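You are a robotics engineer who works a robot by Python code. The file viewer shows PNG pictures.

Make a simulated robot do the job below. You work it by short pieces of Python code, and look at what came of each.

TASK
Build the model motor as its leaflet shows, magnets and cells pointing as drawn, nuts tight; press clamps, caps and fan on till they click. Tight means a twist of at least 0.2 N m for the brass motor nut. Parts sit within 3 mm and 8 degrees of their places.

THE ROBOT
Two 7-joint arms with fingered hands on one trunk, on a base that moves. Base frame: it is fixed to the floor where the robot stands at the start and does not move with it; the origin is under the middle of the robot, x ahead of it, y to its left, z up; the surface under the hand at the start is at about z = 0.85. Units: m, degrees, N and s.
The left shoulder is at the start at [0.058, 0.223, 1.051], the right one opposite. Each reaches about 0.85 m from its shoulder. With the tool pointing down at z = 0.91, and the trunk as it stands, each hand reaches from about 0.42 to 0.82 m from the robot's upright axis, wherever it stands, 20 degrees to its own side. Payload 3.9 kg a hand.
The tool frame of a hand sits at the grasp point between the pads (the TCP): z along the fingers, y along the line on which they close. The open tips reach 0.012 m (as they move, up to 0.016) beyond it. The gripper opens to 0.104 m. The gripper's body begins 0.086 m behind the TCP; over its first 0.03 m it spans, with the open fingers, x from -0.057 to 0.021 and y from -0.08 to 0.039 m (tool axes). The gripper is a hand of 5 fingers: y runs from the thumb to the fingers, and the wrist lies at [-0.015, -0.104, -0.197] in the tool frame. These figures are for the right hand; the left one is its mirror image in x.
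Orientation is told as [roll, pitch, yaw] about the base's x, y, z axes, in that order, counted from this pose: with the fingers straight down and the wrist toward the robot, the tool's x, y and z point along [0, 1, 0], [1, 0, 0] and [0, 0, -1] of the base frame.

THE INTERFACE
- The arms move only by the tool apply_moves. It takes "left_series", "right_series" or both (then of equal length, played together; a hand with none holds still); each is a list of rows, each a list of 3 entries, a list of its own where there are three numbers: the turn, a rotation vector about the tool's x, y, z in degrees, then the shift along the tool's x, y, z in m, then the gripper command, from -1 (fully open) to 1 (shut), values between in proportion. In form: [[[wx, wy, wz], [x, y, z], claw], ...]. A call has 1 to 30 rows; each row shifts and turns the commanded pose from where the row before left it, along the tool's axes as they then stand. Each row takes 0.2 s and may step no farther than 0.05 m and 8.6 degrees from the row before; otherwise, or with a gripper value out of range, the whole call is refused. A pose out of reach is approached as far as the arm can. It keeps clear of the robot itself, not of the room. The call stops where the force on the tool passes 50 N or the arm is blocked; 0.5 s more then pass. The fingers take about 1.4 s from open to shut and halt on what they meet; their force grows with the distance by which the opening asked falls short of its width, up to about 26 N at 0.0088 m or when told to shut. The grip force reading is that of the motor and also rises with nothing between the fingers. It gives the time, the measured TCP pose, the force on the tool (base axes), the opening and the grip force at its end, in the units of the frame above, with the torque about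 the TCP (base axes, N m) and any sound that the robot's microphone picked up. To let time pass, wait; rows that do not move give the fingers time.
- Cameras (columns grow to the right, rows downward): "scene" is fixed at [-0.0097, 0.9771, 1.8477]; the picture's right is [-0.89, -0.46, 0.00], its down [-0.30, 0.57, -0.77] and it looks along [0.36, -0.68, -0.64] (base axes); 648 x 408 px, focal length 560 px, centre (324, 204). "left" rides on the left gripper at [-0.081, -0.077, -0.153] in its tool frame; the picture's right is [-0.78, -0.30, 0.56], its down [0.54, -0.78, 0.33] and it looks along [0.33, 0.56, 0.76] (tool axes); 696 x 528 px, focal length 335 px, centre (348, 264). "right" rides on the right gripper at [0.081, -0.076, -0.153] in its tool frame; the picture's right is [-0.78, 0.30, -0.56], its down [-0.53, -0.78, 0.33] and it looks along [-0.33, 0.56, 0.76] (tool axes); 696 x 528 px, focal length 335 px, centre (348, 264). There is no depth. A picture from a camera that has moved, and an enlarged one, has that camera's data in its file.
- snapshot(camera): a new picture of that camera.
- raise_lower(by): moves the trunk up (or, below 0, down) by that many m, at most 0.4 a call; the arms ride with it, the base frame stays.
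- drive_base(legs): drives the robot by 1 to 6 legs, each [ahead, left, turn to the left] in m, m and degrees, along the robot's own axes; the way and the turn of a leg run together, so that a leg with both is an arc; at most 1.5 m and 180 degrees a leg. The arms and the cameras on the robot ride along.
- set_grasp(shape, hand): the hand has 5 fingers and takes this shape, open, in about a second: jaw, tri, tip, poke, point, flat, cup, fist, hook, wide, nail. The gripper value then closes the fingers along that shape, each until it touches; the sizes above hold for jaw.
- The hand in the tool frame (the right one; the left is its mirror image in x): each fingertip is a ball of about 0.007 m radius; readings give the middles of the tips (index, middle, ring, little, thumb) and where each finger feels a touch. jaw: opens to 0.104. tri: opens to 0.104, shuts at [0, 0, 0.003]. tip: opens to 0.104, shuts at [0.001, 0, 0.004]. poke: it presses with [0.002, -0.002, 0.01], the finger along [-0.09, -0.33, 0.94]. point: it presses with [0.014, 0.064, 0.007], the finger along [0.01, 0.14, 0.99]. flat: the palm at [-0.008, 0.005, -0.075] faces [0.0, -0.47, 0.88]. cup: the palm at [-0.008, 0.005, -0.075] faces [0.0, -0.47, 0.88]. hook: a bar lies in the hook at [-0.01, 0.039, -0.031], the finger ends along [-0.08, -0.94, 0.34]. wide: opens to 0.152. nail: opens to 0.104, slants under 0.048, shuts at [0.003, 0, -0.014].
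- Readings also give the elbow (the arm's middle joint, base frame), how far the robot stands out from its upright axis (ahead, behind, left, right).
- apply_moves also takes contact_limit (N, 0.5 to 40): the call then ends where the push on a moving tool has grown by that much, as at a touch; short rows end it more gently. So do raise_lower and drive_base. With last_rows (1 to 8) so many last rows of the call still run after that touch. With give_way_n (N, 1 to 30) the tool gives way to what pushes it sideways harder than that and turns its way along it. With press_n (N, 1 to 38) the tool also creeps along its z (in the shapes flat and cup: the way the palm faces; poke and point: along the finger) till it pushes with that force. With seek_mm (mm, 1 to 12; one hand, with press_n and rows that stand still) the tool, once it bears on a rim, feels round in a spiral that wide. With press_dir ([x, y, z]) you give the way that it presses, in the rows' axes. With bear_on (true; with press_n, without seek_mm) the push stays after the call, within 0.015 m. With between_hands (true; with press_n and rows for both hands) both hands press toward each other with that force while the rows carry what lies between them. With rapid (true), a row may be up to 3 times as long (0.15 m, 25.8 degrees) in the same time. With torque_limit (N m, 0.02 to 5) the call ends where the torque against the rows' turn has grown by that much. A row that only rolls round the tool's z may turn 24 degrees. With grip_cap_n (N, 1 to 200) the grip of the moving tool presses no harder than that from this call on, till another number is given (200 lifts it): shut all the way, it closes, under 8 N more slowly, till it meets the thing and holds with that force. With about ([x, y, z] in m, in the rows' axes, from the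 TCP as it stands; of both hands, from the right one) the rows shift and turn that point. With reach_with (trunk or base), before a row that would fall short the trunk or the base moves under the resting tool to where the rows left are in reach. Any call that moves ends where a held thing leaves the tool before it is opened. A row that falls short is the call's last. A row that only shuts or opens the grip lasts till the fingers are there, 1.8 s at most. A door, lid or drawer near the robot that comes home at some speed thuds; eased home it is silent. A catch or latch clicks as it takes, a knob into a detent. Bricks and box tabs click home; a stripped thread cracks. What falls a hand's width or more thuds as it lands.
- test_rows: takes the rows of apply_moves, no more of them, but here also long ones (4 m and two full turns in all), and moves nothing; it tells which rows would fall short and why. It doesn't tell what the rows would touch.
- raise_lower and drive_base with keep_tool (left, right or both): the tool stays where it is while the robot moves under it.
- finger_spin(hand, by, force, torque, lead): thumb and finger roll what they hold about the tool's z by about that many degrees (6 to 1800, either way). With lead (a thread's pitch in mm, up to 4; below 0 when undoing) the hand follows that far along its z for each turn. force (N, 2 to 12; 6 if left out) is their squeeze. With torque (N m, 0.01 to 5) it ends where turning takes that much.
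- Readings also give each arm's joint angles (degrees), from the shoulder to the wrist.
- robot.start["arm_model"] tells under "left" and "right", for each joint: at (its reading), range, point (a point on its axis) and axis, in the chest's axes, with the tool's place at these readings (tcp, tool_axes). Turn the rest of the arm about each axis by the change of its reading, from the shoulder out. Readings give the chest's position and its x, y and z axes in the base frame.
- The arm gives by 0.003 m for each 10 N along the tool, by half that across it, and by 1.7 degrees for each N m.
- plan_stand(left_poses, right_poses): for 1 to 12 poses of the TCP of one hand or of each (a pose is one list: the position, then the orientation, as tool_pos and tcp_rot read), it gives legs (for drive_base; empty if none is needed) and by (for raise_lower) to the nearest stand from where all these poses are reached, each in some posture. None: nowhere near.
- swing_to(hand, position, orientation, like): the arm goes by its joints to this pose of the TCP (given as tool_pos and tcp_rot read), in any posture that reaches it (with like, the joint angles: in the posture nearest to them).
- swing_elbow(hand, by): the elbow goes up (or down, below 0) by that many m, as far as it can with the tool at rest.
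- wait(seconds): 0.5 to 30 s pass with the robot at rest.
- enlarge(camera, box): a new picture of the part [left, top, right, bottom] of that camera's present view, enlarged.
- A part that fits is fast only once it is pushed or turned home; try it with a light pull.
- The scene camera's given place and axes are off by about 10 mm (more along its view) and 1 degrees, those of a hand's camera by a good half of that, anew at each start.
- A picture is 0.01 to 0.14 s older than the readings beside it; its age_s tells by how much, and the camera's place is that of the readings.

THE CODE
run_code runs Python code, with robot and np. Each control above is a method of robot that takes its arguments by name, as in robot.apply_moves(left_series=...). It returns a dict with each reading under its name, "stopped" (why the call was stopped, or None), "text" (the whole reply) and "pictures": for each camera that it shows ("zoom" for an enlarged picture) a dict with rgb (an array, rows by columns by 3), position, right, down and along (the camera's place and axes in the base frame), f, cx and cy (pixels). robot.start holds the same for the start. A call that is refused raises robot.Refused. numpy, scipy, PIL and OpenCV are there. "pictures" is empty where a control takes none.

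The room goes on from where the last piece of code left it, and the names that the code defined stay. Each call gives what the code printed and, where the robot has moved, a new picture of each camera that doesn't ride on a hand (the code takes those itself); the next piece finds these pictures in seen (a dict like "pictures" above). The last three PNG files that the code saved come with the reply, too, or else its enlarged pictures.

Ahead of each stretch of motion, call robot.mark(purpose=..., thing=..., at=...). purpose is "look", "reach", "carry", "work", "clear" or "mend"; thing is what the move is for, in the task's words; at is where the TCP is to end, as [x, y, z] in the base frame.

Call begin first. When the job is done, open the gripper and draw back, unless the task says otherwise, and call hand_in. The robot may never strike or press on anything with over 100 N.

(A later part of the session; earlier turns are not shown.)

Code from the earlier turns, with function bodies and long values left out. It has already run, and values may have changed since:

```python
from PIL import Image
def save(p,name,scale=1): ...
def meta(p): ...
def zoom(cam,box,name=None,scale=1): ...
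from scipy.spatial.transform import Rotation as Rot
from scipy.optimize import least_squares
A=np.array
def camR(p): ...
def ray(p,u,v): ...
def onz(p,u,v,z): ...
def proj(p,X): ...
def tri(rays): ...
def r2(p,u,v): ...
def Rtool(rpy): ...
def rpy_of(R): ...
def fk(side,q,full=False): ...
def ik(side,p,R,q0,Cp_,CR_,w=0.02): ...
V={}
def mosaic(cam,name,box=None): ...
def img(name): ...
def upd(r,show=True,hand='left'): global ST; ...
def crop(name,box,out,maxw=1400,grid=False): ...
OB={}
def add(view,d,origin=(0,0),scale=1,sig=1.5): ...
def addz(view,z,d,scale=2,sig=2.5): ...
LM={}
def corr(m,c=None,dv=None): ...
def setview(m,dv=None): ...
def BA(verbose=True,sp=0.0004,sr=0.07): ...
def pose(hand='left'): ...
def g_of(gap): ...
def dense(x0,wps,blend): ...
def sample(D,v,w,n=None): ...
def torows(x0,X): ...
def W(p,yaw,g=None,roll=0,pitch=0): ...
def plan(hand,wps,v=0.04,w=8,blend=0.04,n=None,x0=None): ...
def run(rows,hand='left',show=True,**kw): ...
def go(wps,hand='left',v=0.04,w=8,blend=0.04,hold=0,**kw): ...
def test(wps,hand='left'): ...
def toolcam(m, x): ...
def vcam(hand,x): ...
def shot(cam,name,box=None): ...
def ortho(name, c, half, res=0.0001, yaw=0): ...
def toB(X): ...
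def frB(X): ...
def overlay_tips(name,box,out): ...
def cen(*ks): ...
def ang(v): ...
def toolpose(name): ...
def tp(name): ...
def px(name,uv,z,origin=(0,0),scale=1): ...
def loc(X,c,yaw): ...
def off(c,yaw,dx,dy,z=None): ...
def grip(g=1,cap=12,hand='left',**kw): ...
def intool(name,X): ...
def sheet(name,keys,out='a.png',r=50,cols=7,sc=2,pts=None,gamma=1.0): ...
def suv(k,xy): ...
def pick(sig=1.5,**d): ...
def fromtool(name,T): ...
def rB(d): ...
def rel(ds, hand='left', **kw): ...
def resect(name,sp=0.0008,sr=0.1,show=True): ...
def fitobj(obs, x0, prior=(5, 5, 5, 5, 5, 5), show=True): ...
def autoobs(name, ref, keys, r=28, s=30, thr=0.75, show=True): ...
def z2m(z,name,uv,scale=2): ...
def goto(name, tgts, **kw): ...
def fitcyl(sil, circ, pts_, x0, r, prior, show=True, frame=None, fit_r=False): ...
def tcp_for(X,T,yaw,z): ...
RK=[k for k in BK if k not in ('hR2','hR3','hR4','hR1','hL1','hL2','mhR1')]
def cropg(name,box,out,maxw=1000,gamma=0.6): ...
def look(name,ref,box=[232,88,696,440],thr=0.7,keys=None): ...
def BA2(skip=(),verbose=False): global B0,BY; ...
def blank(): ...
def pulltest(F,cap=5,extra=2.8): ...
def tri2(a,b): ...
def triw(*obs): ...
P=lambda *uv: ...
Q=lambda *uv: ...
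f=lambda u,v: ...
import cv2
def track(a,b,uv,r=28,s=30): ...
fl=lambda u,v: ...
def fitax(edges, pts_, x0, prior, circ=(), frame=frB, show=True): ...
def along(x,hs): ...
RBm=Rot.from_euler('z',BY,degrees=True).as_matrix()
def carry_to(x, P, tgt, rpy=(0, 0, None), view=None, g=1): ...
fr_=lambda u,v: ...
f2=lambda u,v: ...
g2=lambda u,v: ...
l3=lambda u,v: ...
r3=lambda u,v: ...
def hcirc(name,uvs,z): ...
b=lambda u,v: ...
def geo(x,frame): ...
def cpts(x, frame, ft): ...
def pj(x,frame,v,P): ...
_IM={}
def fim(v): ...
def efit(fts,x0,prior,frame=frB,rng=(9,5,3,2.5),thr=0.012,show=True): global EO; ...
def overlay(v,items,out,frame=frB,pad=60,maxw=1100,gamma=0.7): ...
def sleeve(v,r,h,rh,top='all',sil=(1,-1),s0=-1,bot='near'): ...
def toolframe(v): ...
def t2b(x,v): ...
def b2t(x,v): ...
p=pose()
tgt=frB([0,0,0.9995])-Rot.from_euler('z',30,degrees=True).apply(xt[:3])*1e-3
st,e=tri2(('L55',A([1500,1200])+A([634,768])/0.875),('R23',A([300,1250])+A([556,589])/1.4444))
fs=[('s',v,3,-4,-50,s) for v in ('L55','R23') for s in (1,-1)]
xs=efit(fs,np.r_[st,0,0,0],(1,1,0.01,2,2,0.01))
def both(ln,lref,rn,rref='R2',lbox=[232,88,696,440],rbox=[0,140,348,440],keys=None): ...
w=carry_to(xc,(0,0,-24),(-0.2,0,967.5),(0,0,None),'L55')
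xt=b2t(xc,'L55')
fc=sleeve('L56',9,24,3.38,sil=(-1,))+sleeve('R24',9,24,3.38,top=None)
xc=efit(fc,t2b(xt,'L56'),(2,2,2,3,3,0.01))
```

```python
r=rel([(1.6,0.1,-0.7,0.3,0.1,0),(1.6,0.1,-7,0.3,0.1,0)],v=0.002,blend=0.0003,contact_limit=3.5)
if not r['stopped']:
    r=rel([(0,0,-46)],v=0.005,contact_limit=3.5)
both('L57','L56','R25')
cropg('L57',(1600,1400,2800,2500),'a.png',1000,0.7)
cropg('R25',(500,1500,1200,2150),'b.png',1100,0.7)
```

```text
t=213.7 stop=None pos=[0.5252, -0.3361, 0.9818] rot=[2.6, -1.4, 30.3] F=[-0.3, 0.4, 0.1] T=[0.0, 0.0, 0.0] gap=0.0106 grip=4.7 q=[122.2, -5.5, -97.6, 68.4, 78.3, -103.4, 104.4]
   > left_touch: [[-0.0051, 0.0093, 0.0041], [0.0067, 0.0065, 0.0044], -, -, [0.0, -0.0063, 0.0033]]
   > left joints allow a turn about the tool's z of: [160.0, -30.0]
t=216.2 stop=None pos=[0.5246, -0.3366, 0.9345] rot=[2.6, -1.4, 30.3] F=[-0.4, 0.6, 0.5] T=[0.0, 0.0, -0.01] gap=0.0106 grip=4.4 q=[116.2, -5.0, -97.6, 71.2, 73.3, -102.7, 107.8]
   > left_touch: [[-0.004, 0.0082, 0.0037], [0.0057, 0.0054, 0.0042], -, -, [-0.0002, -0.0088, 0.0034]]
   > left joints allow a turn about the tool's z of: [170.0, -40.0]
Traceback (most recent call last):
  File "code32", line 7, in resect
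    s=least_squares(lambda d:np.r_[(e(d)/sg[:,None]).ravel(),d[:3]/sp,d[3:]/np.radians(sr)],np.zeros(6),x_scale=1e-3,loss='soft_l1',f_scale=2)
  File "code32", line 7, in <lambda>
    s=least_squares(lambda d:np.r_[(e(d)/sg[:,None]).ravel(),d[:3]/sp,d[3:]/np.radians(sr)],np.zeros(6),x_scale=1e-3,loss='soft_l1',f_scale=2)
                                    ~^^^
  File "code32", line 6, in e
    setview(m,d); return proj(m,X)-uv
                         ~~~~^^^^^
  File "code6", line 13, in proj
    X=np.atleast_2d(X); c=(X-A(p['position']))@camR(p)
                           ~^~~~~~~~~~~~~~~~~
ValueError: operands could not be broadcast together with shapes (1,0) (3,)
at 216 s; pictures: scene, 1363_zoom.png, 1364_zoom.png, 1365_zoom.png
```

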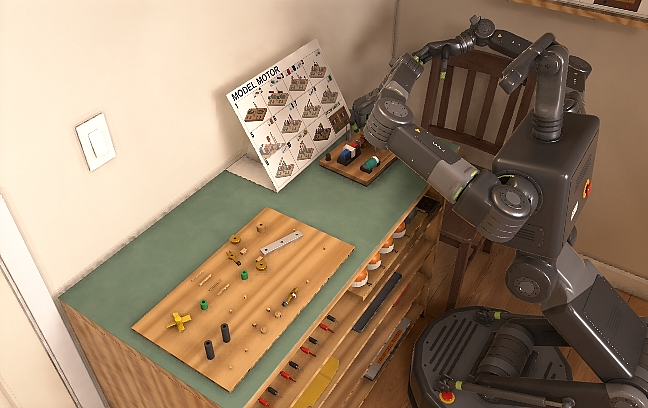

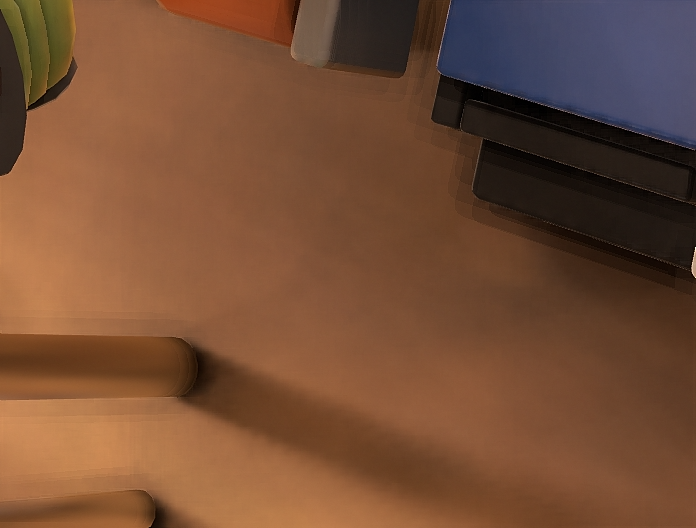

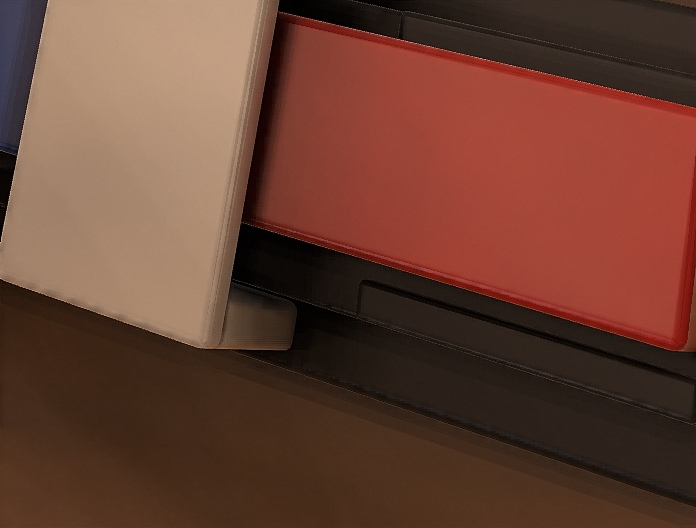

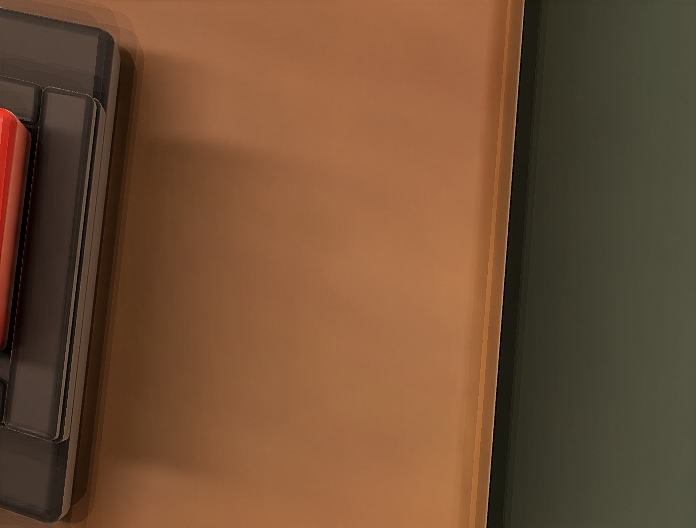

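```python
_resect=resect
def resect(name,sp=0.0008,sr=0.1,show=True):
    if not any(v==name and k in LM for (v,k) in OB): print(name,'no landmarks'); return
    _resect(name,sp,sr,show)
shot('right','R25',[0,140,348,440]); autoobs('R25','R2',RK,r=40,s=45,thr=0.7,show=False); resect('R25')
cropg('L57',(1400,1200,3100,2640),'a.png',1200,0.7)
cropg('R25',(500,1500,1200,2150),'b.png',1100,0.7)
```

```text
R25 dv [-0.31  0.22 -0.48] [-0.03 -0.01 -0.06] {'bFL': 0.2, 'hL4': 1.6, 'pinF': 1.6, 'pinR': 1.4, 'postF': 1.3, 'postR': 1.2, 'tabL': 5.0, 'bBR': 1.0, 'mhR2': 1.4}
a.png origin [1400, 1200] scale 0.7059
b.png origin [500, 1500] scale 1.5714
at 216 s; pictures: a.png, b.png
```

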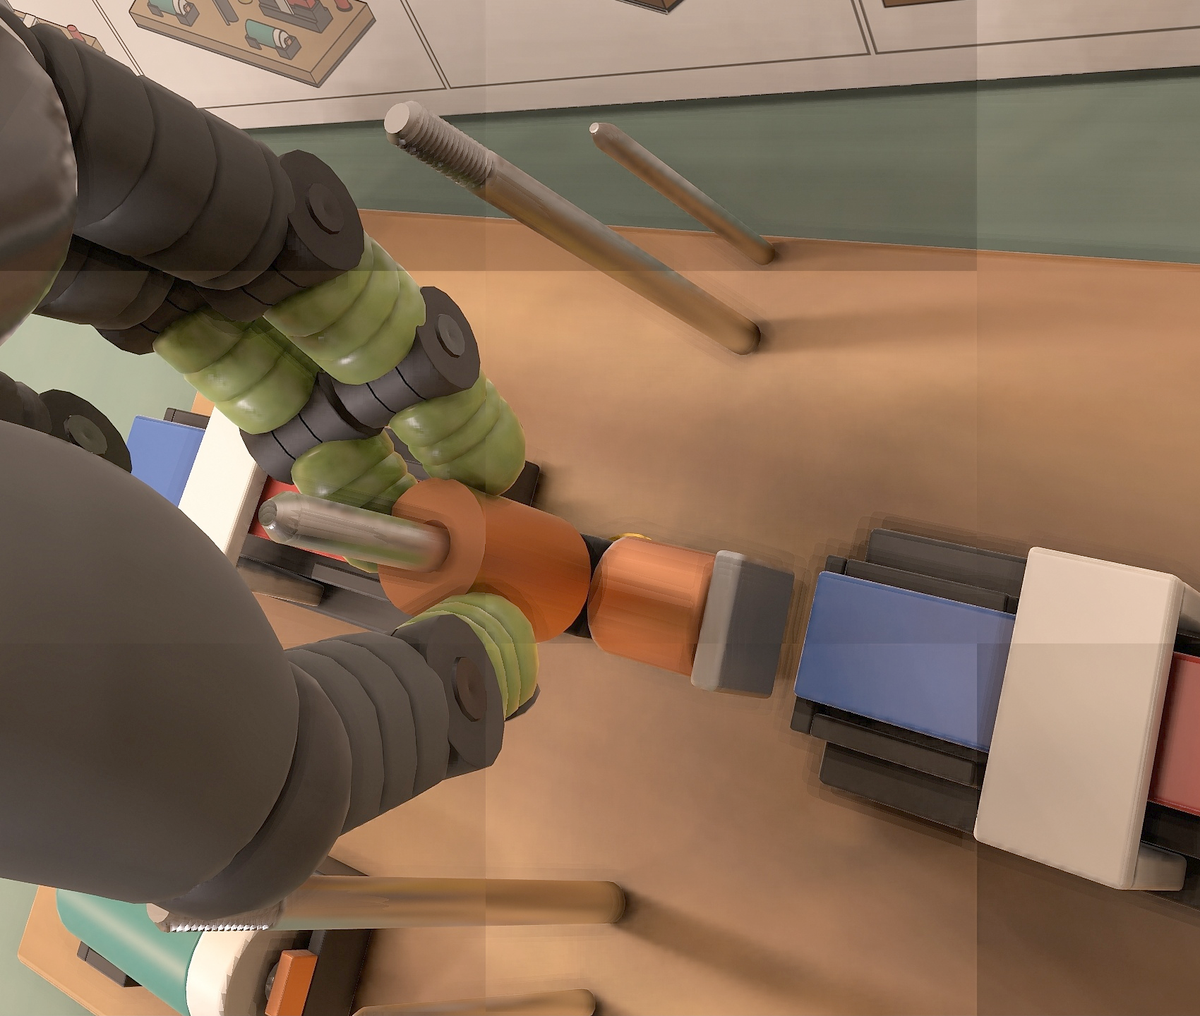

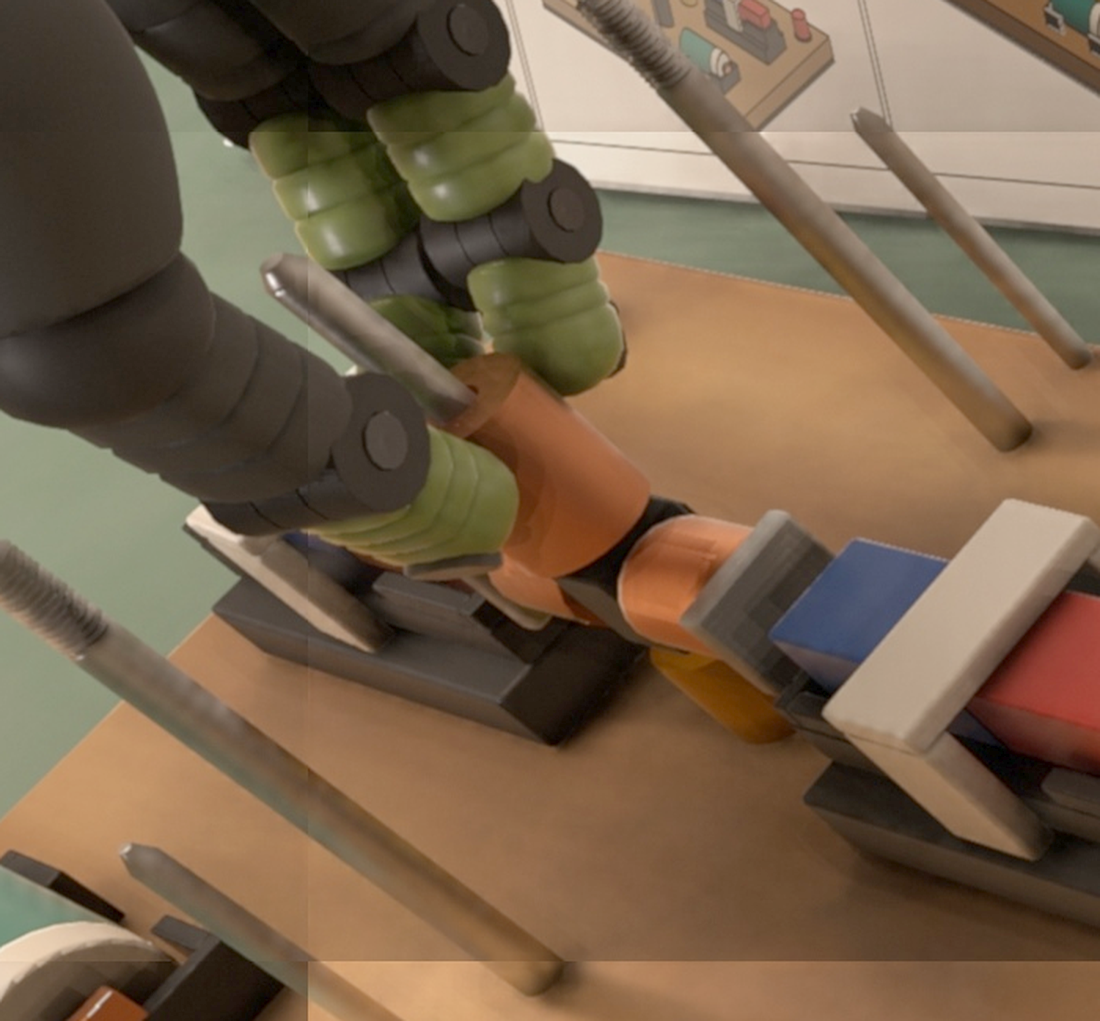

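```python
add('L57',{'postR':(396,120),'pinR':(594,128),'gR_bf':(819,572)},(1400,1200),0.7059); resect('L57')
l3=lambda u,v:A([1400,1200])+A([u,v])/0.7059; r3=lambda u,v:A([500,1500])+A([u,v])/1.5714
for n,a,b_ in (('iPIP',l3(325,208),r3(468,27)),('iDIP',l3(449,333),r3(565,207)),('tIP',l3(468,686),r3(383,440))):
    X,e=tri2(('L57',a),('R25',b_)); print(n,e,np.round(intool('L57',frB(X*1e-3))*1e3,1))
X,e=tri2(('L55',A([1500,1200])+A([20,538])/0.875),('R23',A([300,1250])+A([14,147])/1.4444)); print('rPIP',e,np.round(intool('L55',frB(X*1e-3))*1e3,1))
ps=robot.snapshot(camera='scene')['pictures']['scene']; pr=robot.snapshot(camera='right')['pictures']['right']
for a,b_ in (((226,95),(60,97)),((317,39),(248,30)),((277,192),(107,265))):
    X,e=tri([ray(ps,*a),ray(pr,*b_)]); print('leaflet',np.round(toB(X)*1e3),np.round(A(e)*1e3,1))
robot.mark(purpose="carry",thing="commutator",at=[0.5246,-0.3366,0.931])
r=rel([(0,0,-5)],v=0.0015,contact_limit=2.5)
shot('right','R26',[0,230,348,440]); cropg('R26',(650,1600,1100,2000),'b.png',800,0.7)
```

```text
L57 dv [-1.07 -0.16 -0.71] [-0.06  0.07  0.01] {'postR': 1.5, 'pinR': 3.0, 'gR_bf': 0.6}
iPIP 0.08 [-21.5  26.1 -37.2]
iDIP 0.23 [-18.9  18.9 -12.5]
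tIP 0.32 [ -9.9 -25.  -18.4]
rPIP 0.38 [ 20.5  19.8 -36.9]
leaflet [ 239.  326. 1122.] [10.5 10.5]
leaflet [ 268.  -96. 1123.] [8.5 8.5]
leaflet [ 89. 311. 863.] [10.9 10.9]
t=217.4 stop=None pos=[0.5263, -0.3354, 0.9316] rot=[2.4, -1.4, 30.3] F=[-1.4, -0.2, -0.7] T=[-0.03, -0.02, -0.02] gap=0.0104 grip=4.0 q=[115.9, -4.7, -97.8, 71.7, 73.0, -102.5, 108.1]
   > left_touch: [[-0.0047, 0.0083, 0.004], [0.0064, 0.0057, 0.0037], -, -, [-0.0011, -0.008, 0.0024]]
   > left joints allow a turn about the tool's z of: [170.0, -40.0]
b.png origin [650, 1600] scale 1.7778
at 217 s; pictures: scene, b.png
```

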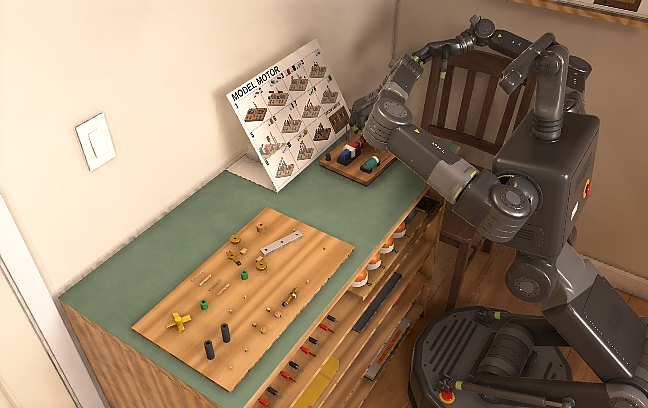

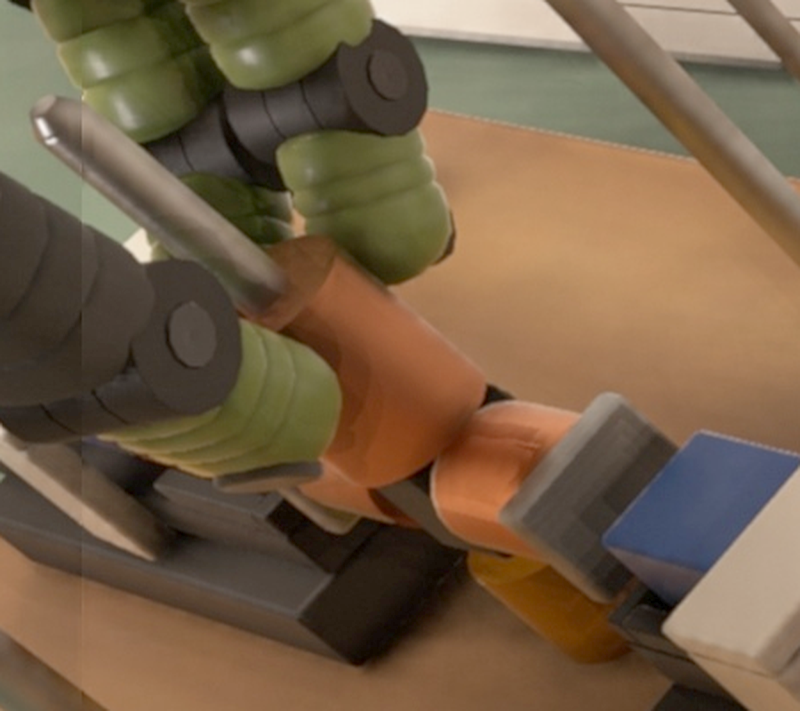

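```python
robot.mark(purpose="clear",thing="commutator",at=[0.526,-0.335,0.995])
g=g_of(0.028)
r=rel([(0,0,0,0,0,0,g)],hold=1)
c=A(LM['tube1']); p=pose()
wps=[list(p[:3]+[0,0,0.06])+[0,0,30,g],W(frB([-0.03,0.12,1.005]),35,g),W([c[0]-0.005,c[1]-0.05,0.975],45,g_of(0.034)),W([c[0],c[1],0.925],45,g_of(0.034))]
test(wps+[W([c[0],c[1],0.90],45,g),W(frB([-0.046,0,1.02]),45,g),W(frB([-0.046,0,0.913]),45,g),W(frB([0.046,0,1.02]),-20,g),W(frB([0.046,0,1.02]),-95,g),W(frB([0.046,0,0.913]),-95,g)])
robot.mark(purpose="reach",thing="black tube",at=[c[0],c[1],0.902])
r=go(wps,v=0.04,w=8,blend=0.012,hold=1)
shot('left','L58',[116,0,696,440])
shot('right','R27',[0,140,348,440]); autoobs('R27','R2',RK,r=40,s=45,thr=0.7,show=False); resect('R27')
crop('L58',(1100,700,3100,2640),'a.png',1400)
cropg('R27',(500,1450,1200,2150),'b.png',900,0.7)
```

```text
t=219.4 stop=None pos=[0.5268, -0.3357, 0.9312] rot=[2.6, -1.4, 30.2] F=[-0.3, 0.4, -0.3] T=[0.0, 0.01, 0.0] gap=0.028 grip=0.1 q=[115.8, -4.7, -97.8, 71.5, 73.0, -102.5, 108.0]
   > left joints allow a turn about the tool's z of: [170.0, -40.0]
every row is in reach
left fingertips at the last pose, as now bent (base frame): [[0.56, -0.367, 0.909], [0.578, -0.368, 0.909], [0.596, -0.342, 0.969], [0.608, -0.34, 0.975], [0.572, -0.324, 0.91]]
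t=225.3 stop=None pos=[0.4951, 0.4255, 0.9207] rot=[0.1, 0.1, 44.9] F=[-0.4, -0.5, -0.2] T=[0.01, -0.01, 0.03] gap=0.0333 grip=0.0 q=[131.6, 90.0, -109.6, 79.2, 63.6, -74.0, 41.5]
   > left joints allow a turn about the tool's z of: [80.0, -100.0]
R27 dv [-0.17  0.6  -0.48] [-0.02  0.02  0.01] {'bFL': 0.3, 'hL4': 1.9, 'pinF': 0.9, 'pinR': 0.7, 'postF': 1.8, 'postR': 0.5, 'tabL': 3.8, 'tabR': 1.5, 'bBR': 1.2, 'mhR2': 2.1}
a.png origin [1100, 700] scale 0.7
b.png origin [500, 1450] scale 1.2857
at 225 s; pictures: scene, a.png, b.png
```

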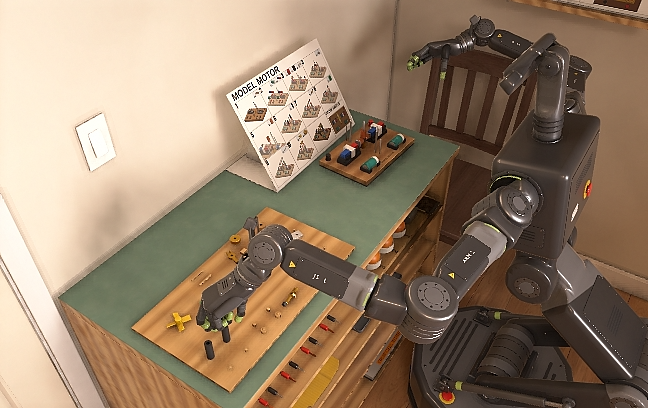

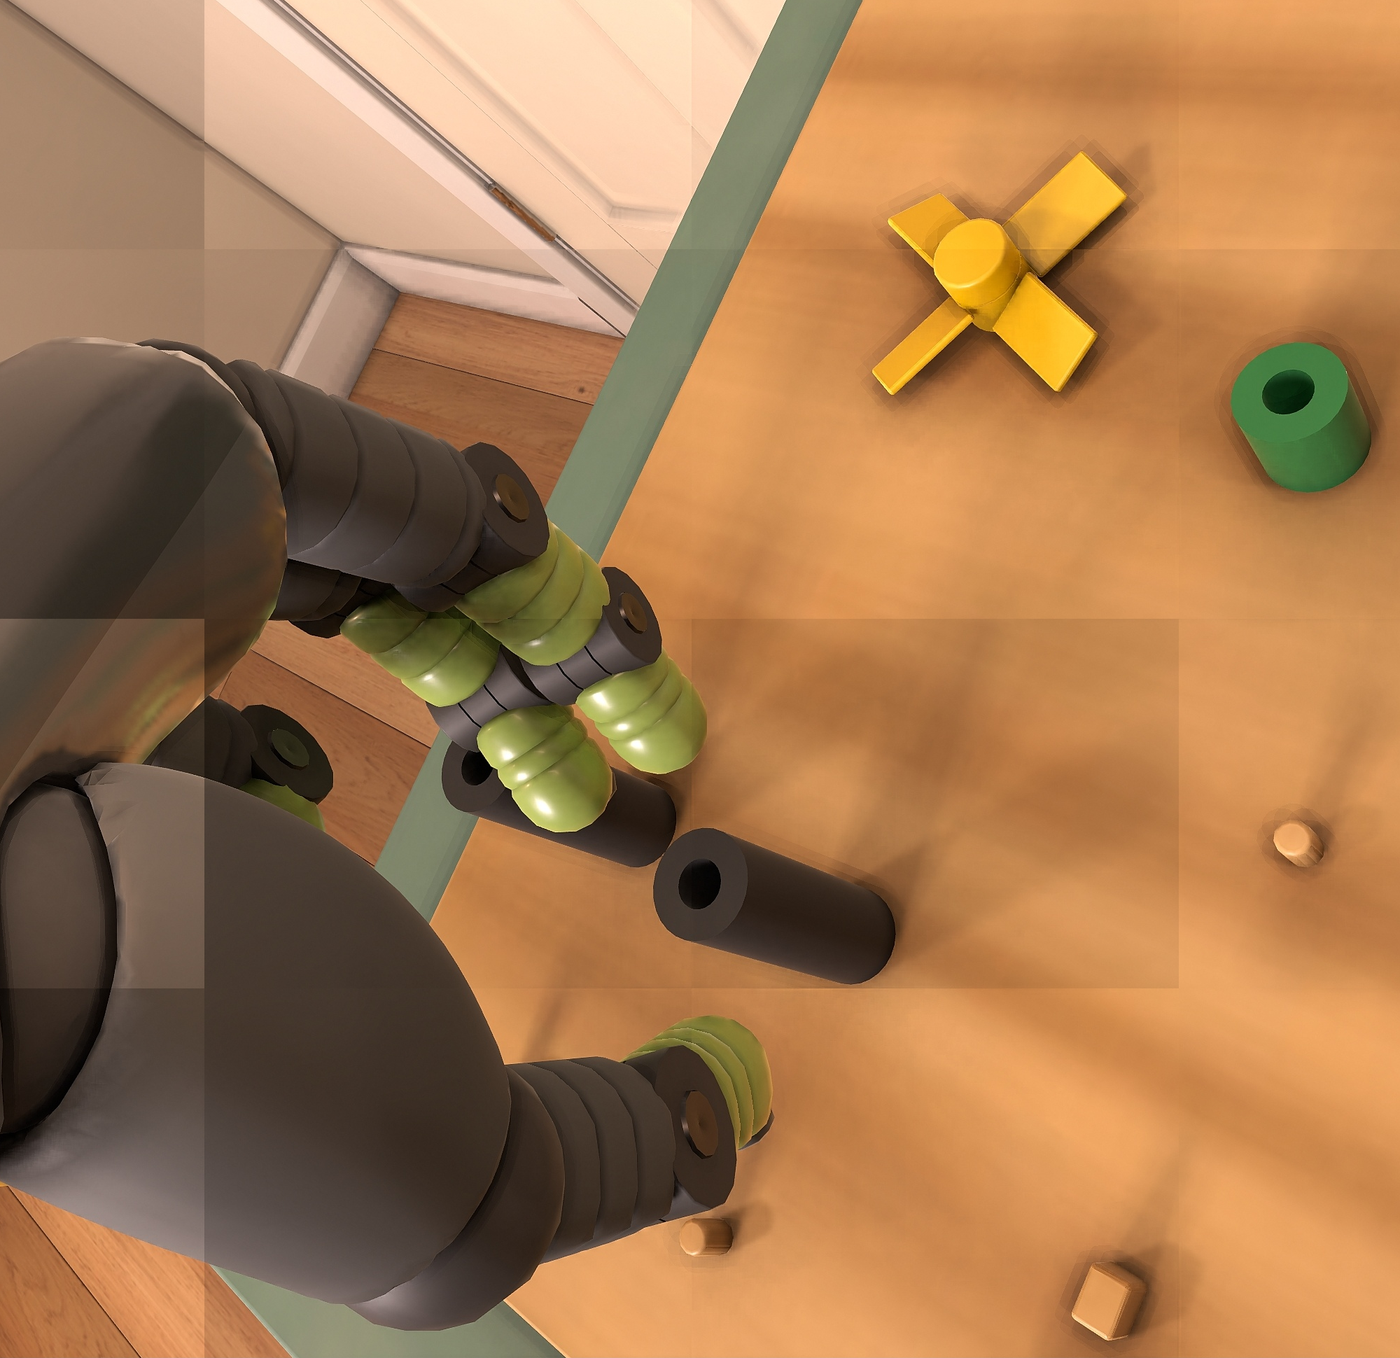

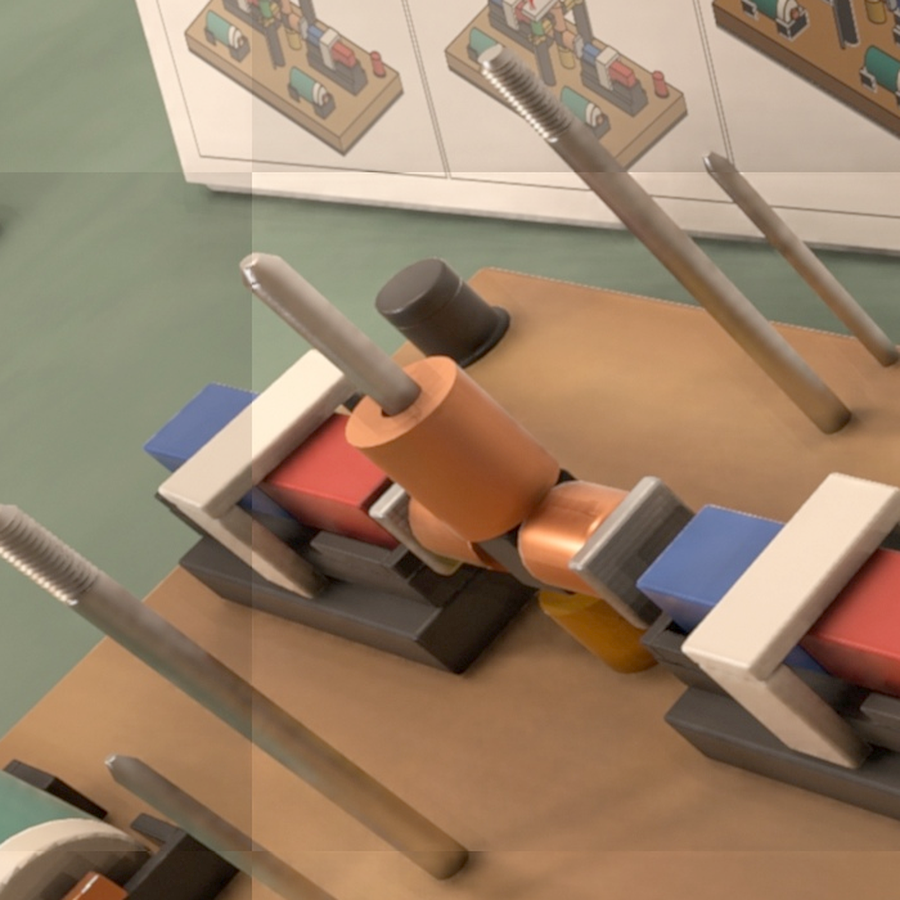

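```python
add('L58',{'tube1':(699,884),'green2':(1288,391),'fan':(970,252),'peg1':(1293,838)},(1100,700),0.7,sig=2)
resect('L58'); print(np.round(tp('L58'),4))
b=lambda u,v:A([1100,700])+A([u,v])/0.7
print(hcirc('L58',[b(653,893),b(708,828),b(747,880),b(692,941),b(668,850),b(730,922)],0.9058),hcirc('L58',[b(678,887),b(702,859),b(720,882),b(696,909)],0.9058))
print(hcirc('L58',[b(895,930),b(878,893),b(885,962),b(852,983)],0.8597))
print(hcirc('L58',[b(1231,400),b(1296,342),b(1347,385),b(1285,441)],0.8784),hcirc('L58',[b(1262,394),b(1290,369),b(1314,388),b(1286,414)],0.8784))
ft=sleeve('L58',7.5,46,3.38)
x=efit(ft,np.r_[toB(px('L58',b(699,884),0.9058))*1e3,0,0,0],(2,2,1,0.2,0.2,0.01)); print(frB(x[:3]*1e-3))
overlay('L58',[(x,ft)],'a.png')
```

```text
L58 dv [-3.18 -5.89  8.82] [-0.08  0.09  0.17] {'tube1': 42.3, 'green2': 35.5, 'fan': 10.3, 'peg1': 571.0}
[ 0.4895  0.4196  0.9278  0.0149  0.2902 45.0878]
(array([0.4938, 0.427 , 0.9058]), np.float64(0.00820992396011464), array([ 0.07,  0.09,  0.03,  0.06, -0.14, -0.11])) (array([0.4938, 0.4271, 0.9058]), np.float64(0.0036781847618842104), array([ 0.01, -0.01,  0.01, -0.01]))
(array([0.4941, 0.4265, 0.8597]), np.float64(0.008387496395511018), array([ 0.05, -0.02, -0.05,  0.02]))
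(array([0.5917, 0.3753, 0.8784]), np.float64(0.008157826681929768), array([-0.01,  0.01, -0.01,  0.01])) (array([0.5917, 0.3753, 0.8784]), np.float64(0.003687980110980085), array([-0.03,  0.03, -0.03,  0.03]))
efit [-159.83  748.02  905.93   -0.01    0.04   -0.  ] sd [0.18 0.64 0.89 0.19 0.14 0.01] [(10, 0.4), (19, 0.9), (14, 0.0), (0, None), (2, 1.9)]
[0.493  0.427  0.9059]
a.png origin [1975, 1837] scale 2.4554
at 225 s; pictures: a.png
```

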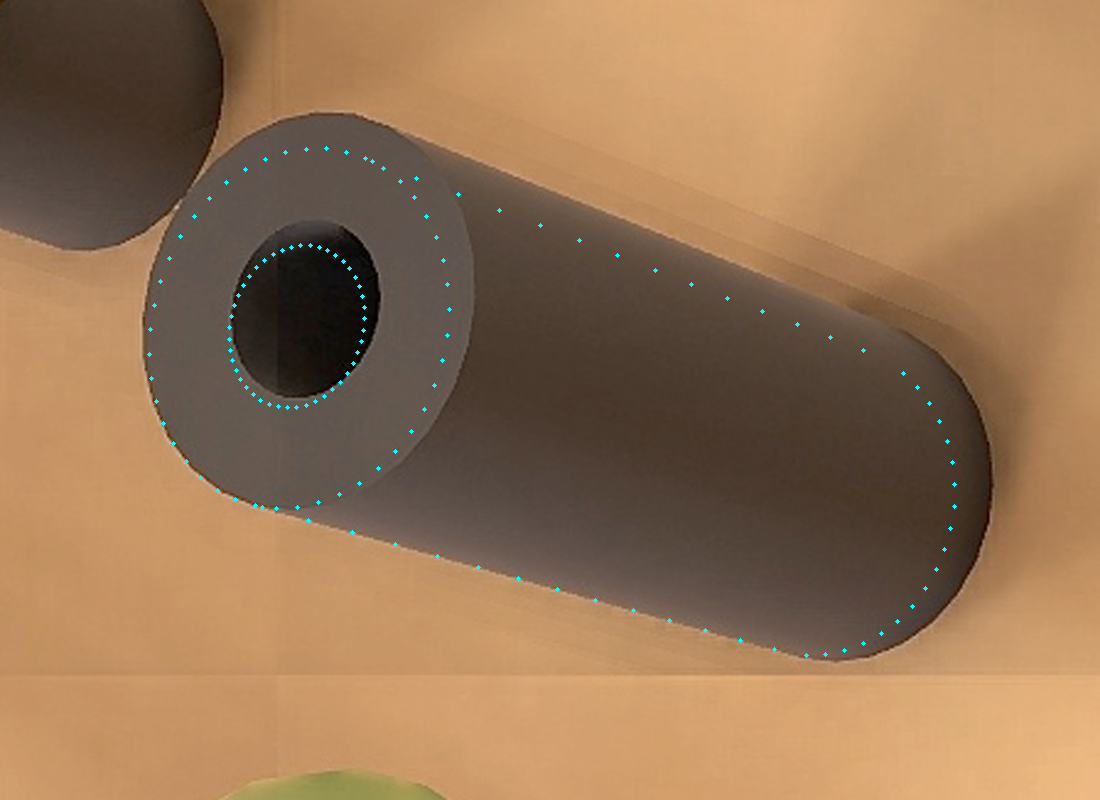

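```python
del OB[('L58','peg1')]
resect('L58'); print(np.round(tp('L58'),4))
print(hcirc('L58',[b(653,893),b(708,828),b(747,880),b(692,941),b(668,850),b(730,922)],0.9058),hcirc('L58',[b(678,887),b(702,859),b(720,882),b(696,909)],0.9058))
print(hcirc('L58',[b(895,930),b(878,893),b(885,962),b(852,983)],0.8597))
print(hcirc('L58',[b(1231,400),b(1296,342),b(1347,385),b(1285,441)],0.8784),hcirc('L58',[b(1262,394),b(1290,369),b(1314,388),b(1286,414)],0.8784))
ft=sleeve('L58',8,46,3.6)
x=efit(ft,np.r_[toB(px('L58',b(699,884),0.9058))*1e3,0,0,0],(2,2,1,0.2,0.2,0.01)); print(frB(x[:3]*1e-3))
overlay('L58',[(x,ft)],'a.png',maxw=700)
```

```text
L58 dv [0.19 0.64 0.78] [ 0.    0.05 -0.05] {'tube1': 3.1, 'green2': 1.8, 'fan': 3.7}
[ 0.4934  0.4264  0.9199  0.0457  0.2042 44.8694]
(array([0.4979, 0.4282, 0.9058]), np.float64(0.007836931615526779), array([ 0.06,  0.08,  0.03,  0.06, -0.13, -0.1 ])) (array([0.4979, 0.4283, 0.9058]), np.float64(0.0035104816400317726), array([ 0.01, -0.01,  0.01, -0.01]))
(array([0.4982, 0.4289, 0.8597]), np.float64(0.00808141857594202), array([ 0.05, -0.02, -0.05,  0.02]))
(array([0.5917, 0.379 , 0.8784]), np.float64(0.00783695550420416), array([-0.01,  0.01, -0.01,  0.01])) (array([0.5917, 0.379 , 0.8784]), np.float64(0.0035429913404272447), array([-0.03,  0.03, -0.03,  0.03]))
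efit [-155.36  751.01  904.35    0.07    0.03    0.  ] sd [0.07 0.27 0.4  0.12 0.09 0.01] [(40, 0.2), (34, 0.2), (14, 0.1), (12, 0.2), (19, 0.1)]
[0.4979 0.4292 0.9043]
a.png origin [1972, 1822] scale 1.4989
at 225 s; pictures: a.png
```

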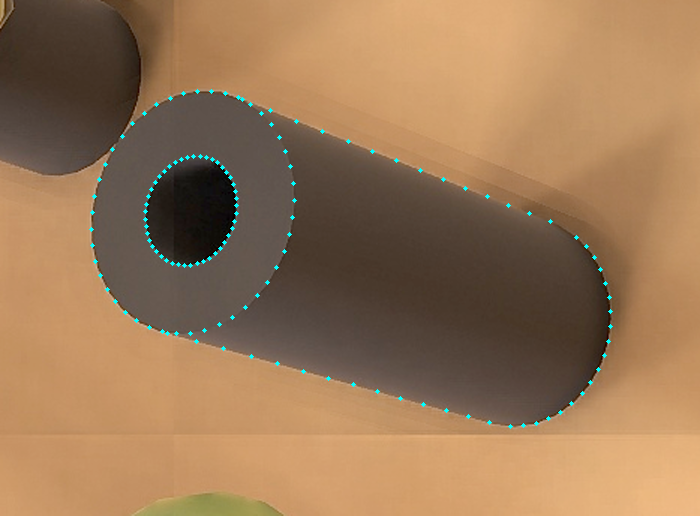

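```python
c=A([0.4979,0.4288,0.905]); t=tcp_for(c,[-0.0012,0.0006,0],45,0.900)
r=goto('L58',[W([t[0],t[1],0.913],45,g_of(0.031)),W(t,45,g_of(0.028))],v=0.006,blend=0.003,contact_limit=4)
r=grip(1,6)
shot('left','L59',[232,176,580,440])
ft=sleeve('L59',8,46,3.6,sil=(-1,))
x0=np.r_[toB(c)*1e3,0,0,0]
xc=efit(ft,x0,(3,3,1.5,3,3,0.01),rng=(20,12,6,3,2.5)); xt=b2t(xc,'L59'); print(xt)
overlay('L59',[(xc,ft)],'a.png',maxw=900,pad=140)
```

```text
t=227.0 stop=None pos=[0.5007, 0.4291, 0.9022] rot=[0.1, 0.3, 44.9] F=[0.3, -0.6, -0.3] T=[0.0, 0.02, -0.02] gap=0.0261 grip=0.0 q=[129.1, 89.5, -110.9, 77.8, 64.3, -70.3, 42.3]
   > left joints allow a turn about the tool's z of: [80.0, -90.0]
t=228.6 stop=None pos=[0.5003, 0.4291, 0.902] rot=[0.1, 0.2, 45.0] F=[0.0, 0.6, -1.0] T=[0.02, -0.02, 0.05] gap=0.0072 grip=6.4 q=[129.0, 89.6, -110.9, 77.9, 64.2, -70.3, 42.3]
   > left_touch: [[-0.0039, 0.0059, 0.0034], [0.007, 0.0078, 0.0041], -, -, [0.0011, -0.0057, 0.0026]]
   > left joints allow a turn about the tool's z of: [80.0, -90.0]
efit [-155.34  750.11  904.79    2.64   -0.36   -0.  ] sd [0.19 0.79 1.08 0.32 0.2  0.01] [(6, 0.5), (8, 0.5), (3, 0.8), (14, 0.4)]
[ -2.1215  -1.1578   4.5982   2.7989  -0.5909 -54.3495]
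a.png origin [1786, 1763] scale 1.3616
at 229 s; pictures: scene, a.png
```

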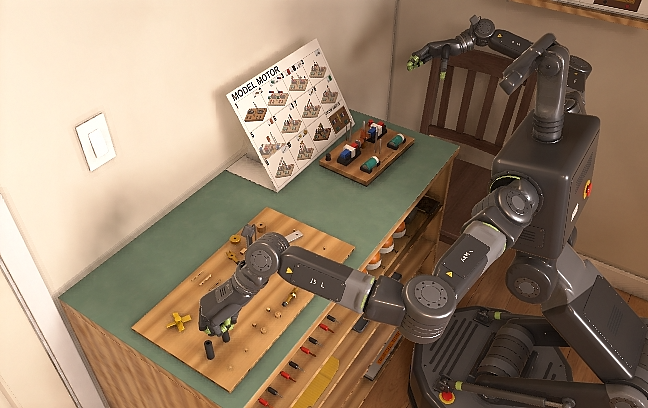

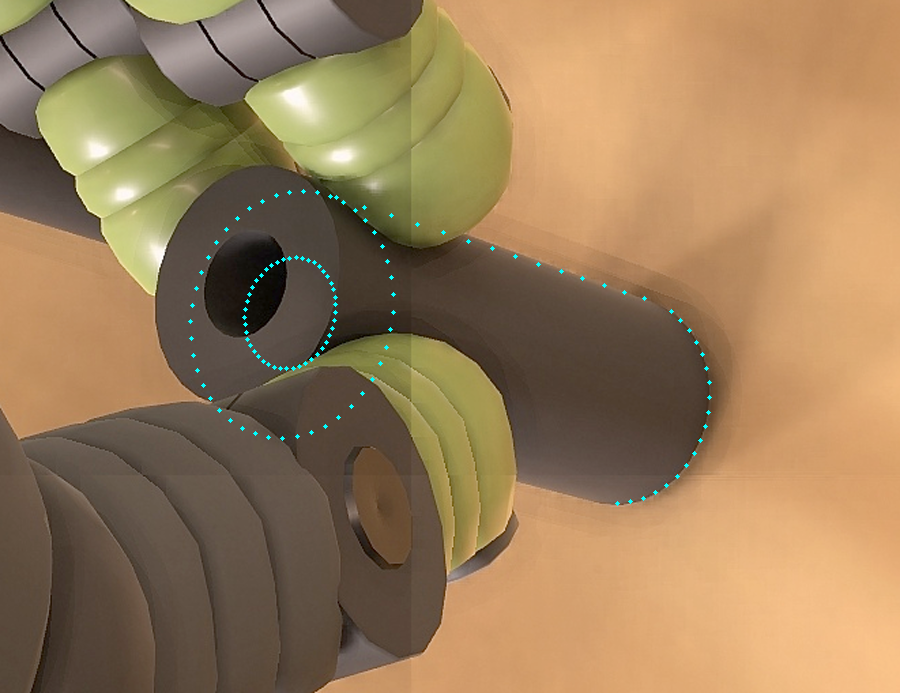

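```python
def from2(top,bot,yaw=0):
    a=A(top,float)-A(bot,float); a/=np.linalg.norm(a); return np.r_[top,-np.degrees(np.arcsin(a[1])),np.degrees(np.arctan2(a[0],a[2])),yaw]
top=toB(px('L59',(245,284),0.905,(1786,1763),1.3616))*1e3; bot=xc[:3]+Rot.from_euler('xyz',xc[3:6],degrees=True).apply([0,0,-46])
xc=efit(ft,from2(top,bot),(3,3,1.5,3,3,0.01)); xt=b2t(xc,'L59'); print(xt)
overlay('L59',[(xc,ft)],'c.png',maxw=600,pad=100)
w=carry_to(xc,(0,0,-46),(-46,0,975),(0,0,None),'L59'); print(np.round(w,3))
p=pose()
wps=[list(p[:3]+[0,0,0.03])+list(p[3:])+[1],[0.49,0.33,0.99]+w[3:],list(frB([-0.06,0.07,1.02]))+w[3:],w]
test(wps)
```

```text
efit [-155.4   754.67  904.67   -3.53   -0.42   -0.  ] sd [0.08 0.32 0.4  0.17 0.12 0.01] [(38, 0.1), (37, 0.1), (8, 0.4), (16, 0.1)]
[  1.5451   1.5463   4.496   -3.3664  -0.6559 -54.3497]
c.png origin [1799, 1784] scale 0.9885
[ 0.483 -0.333  1.018  2.491 -2.428 44.967  1.   ]
every row is in reach
left fingertips at the last pose, as now bent (base frame): [[0.495, -0.333, 1.015], [0.486, -0.318, 1.015], [0.46, -0.323, 1.079], [0.452, -0.317, 1.086], [0.476, -0.341, 1.015]]
at 229 s; pictures: scene, c.png
```

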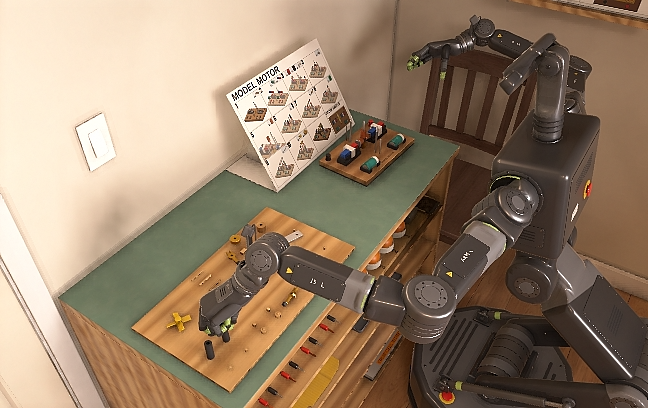

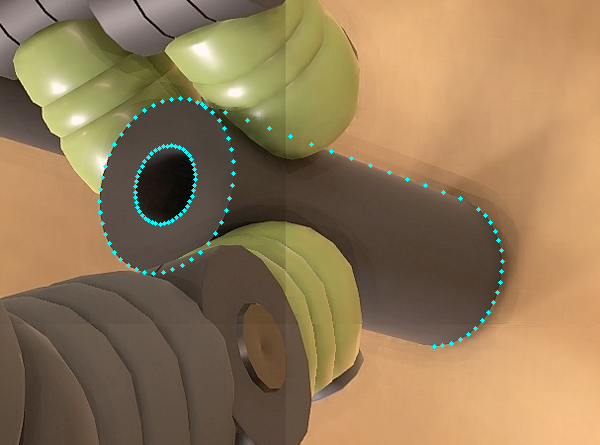

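```python
robot.mark(purpose="carry",thing="black tube",at=[0.483,-0.333,1.018])
r=go(wps,v=0.04,blend=0.02,hold=1)
both('L60','L55','R28',rbox=[0,140,232,440])
crop('L60',(1500,1200,3100,2640),'a.png',1200)
cropg('R28',(0,1350,900,2250),'b.png',1000,0.7)
```

```text
t=234.2 stop=None pos=[0.4856, -0.3335, 1.0176] rot=[2.2, -2.4, 45.2] F=[0.3, -0.2, -0.1] T=[0.02, 0.03, -0.03] gap=0.0065 grip=5.8 q=[130.2, -9.9, -101.5, 65.6, 91.3, -110.9, 117.5]
   > left_touch: [[-0.0033, 0.0059, 0.0041], [0.0074, 0.0086, 0.0041], -, -, [0.0021, -0.0064, 0.003]]
   > left joints allow a turn about the tool's z of: [190.0, -10.0]
L60 dv [ 0.34 -0.15  0.58] [-0.04 -0.01 -0.03] {'pinR': 3.3, 'postR': 2.9}
tool [ -42.34   -2.24 1018.43] [ 2.16 -2.37 45.2 ]
a.png origin [1500, 1200] scale 0.75
b.png origin [0, 1350] scale 1.1111
at 234 s; pictures: scene, a.png, b.png
```

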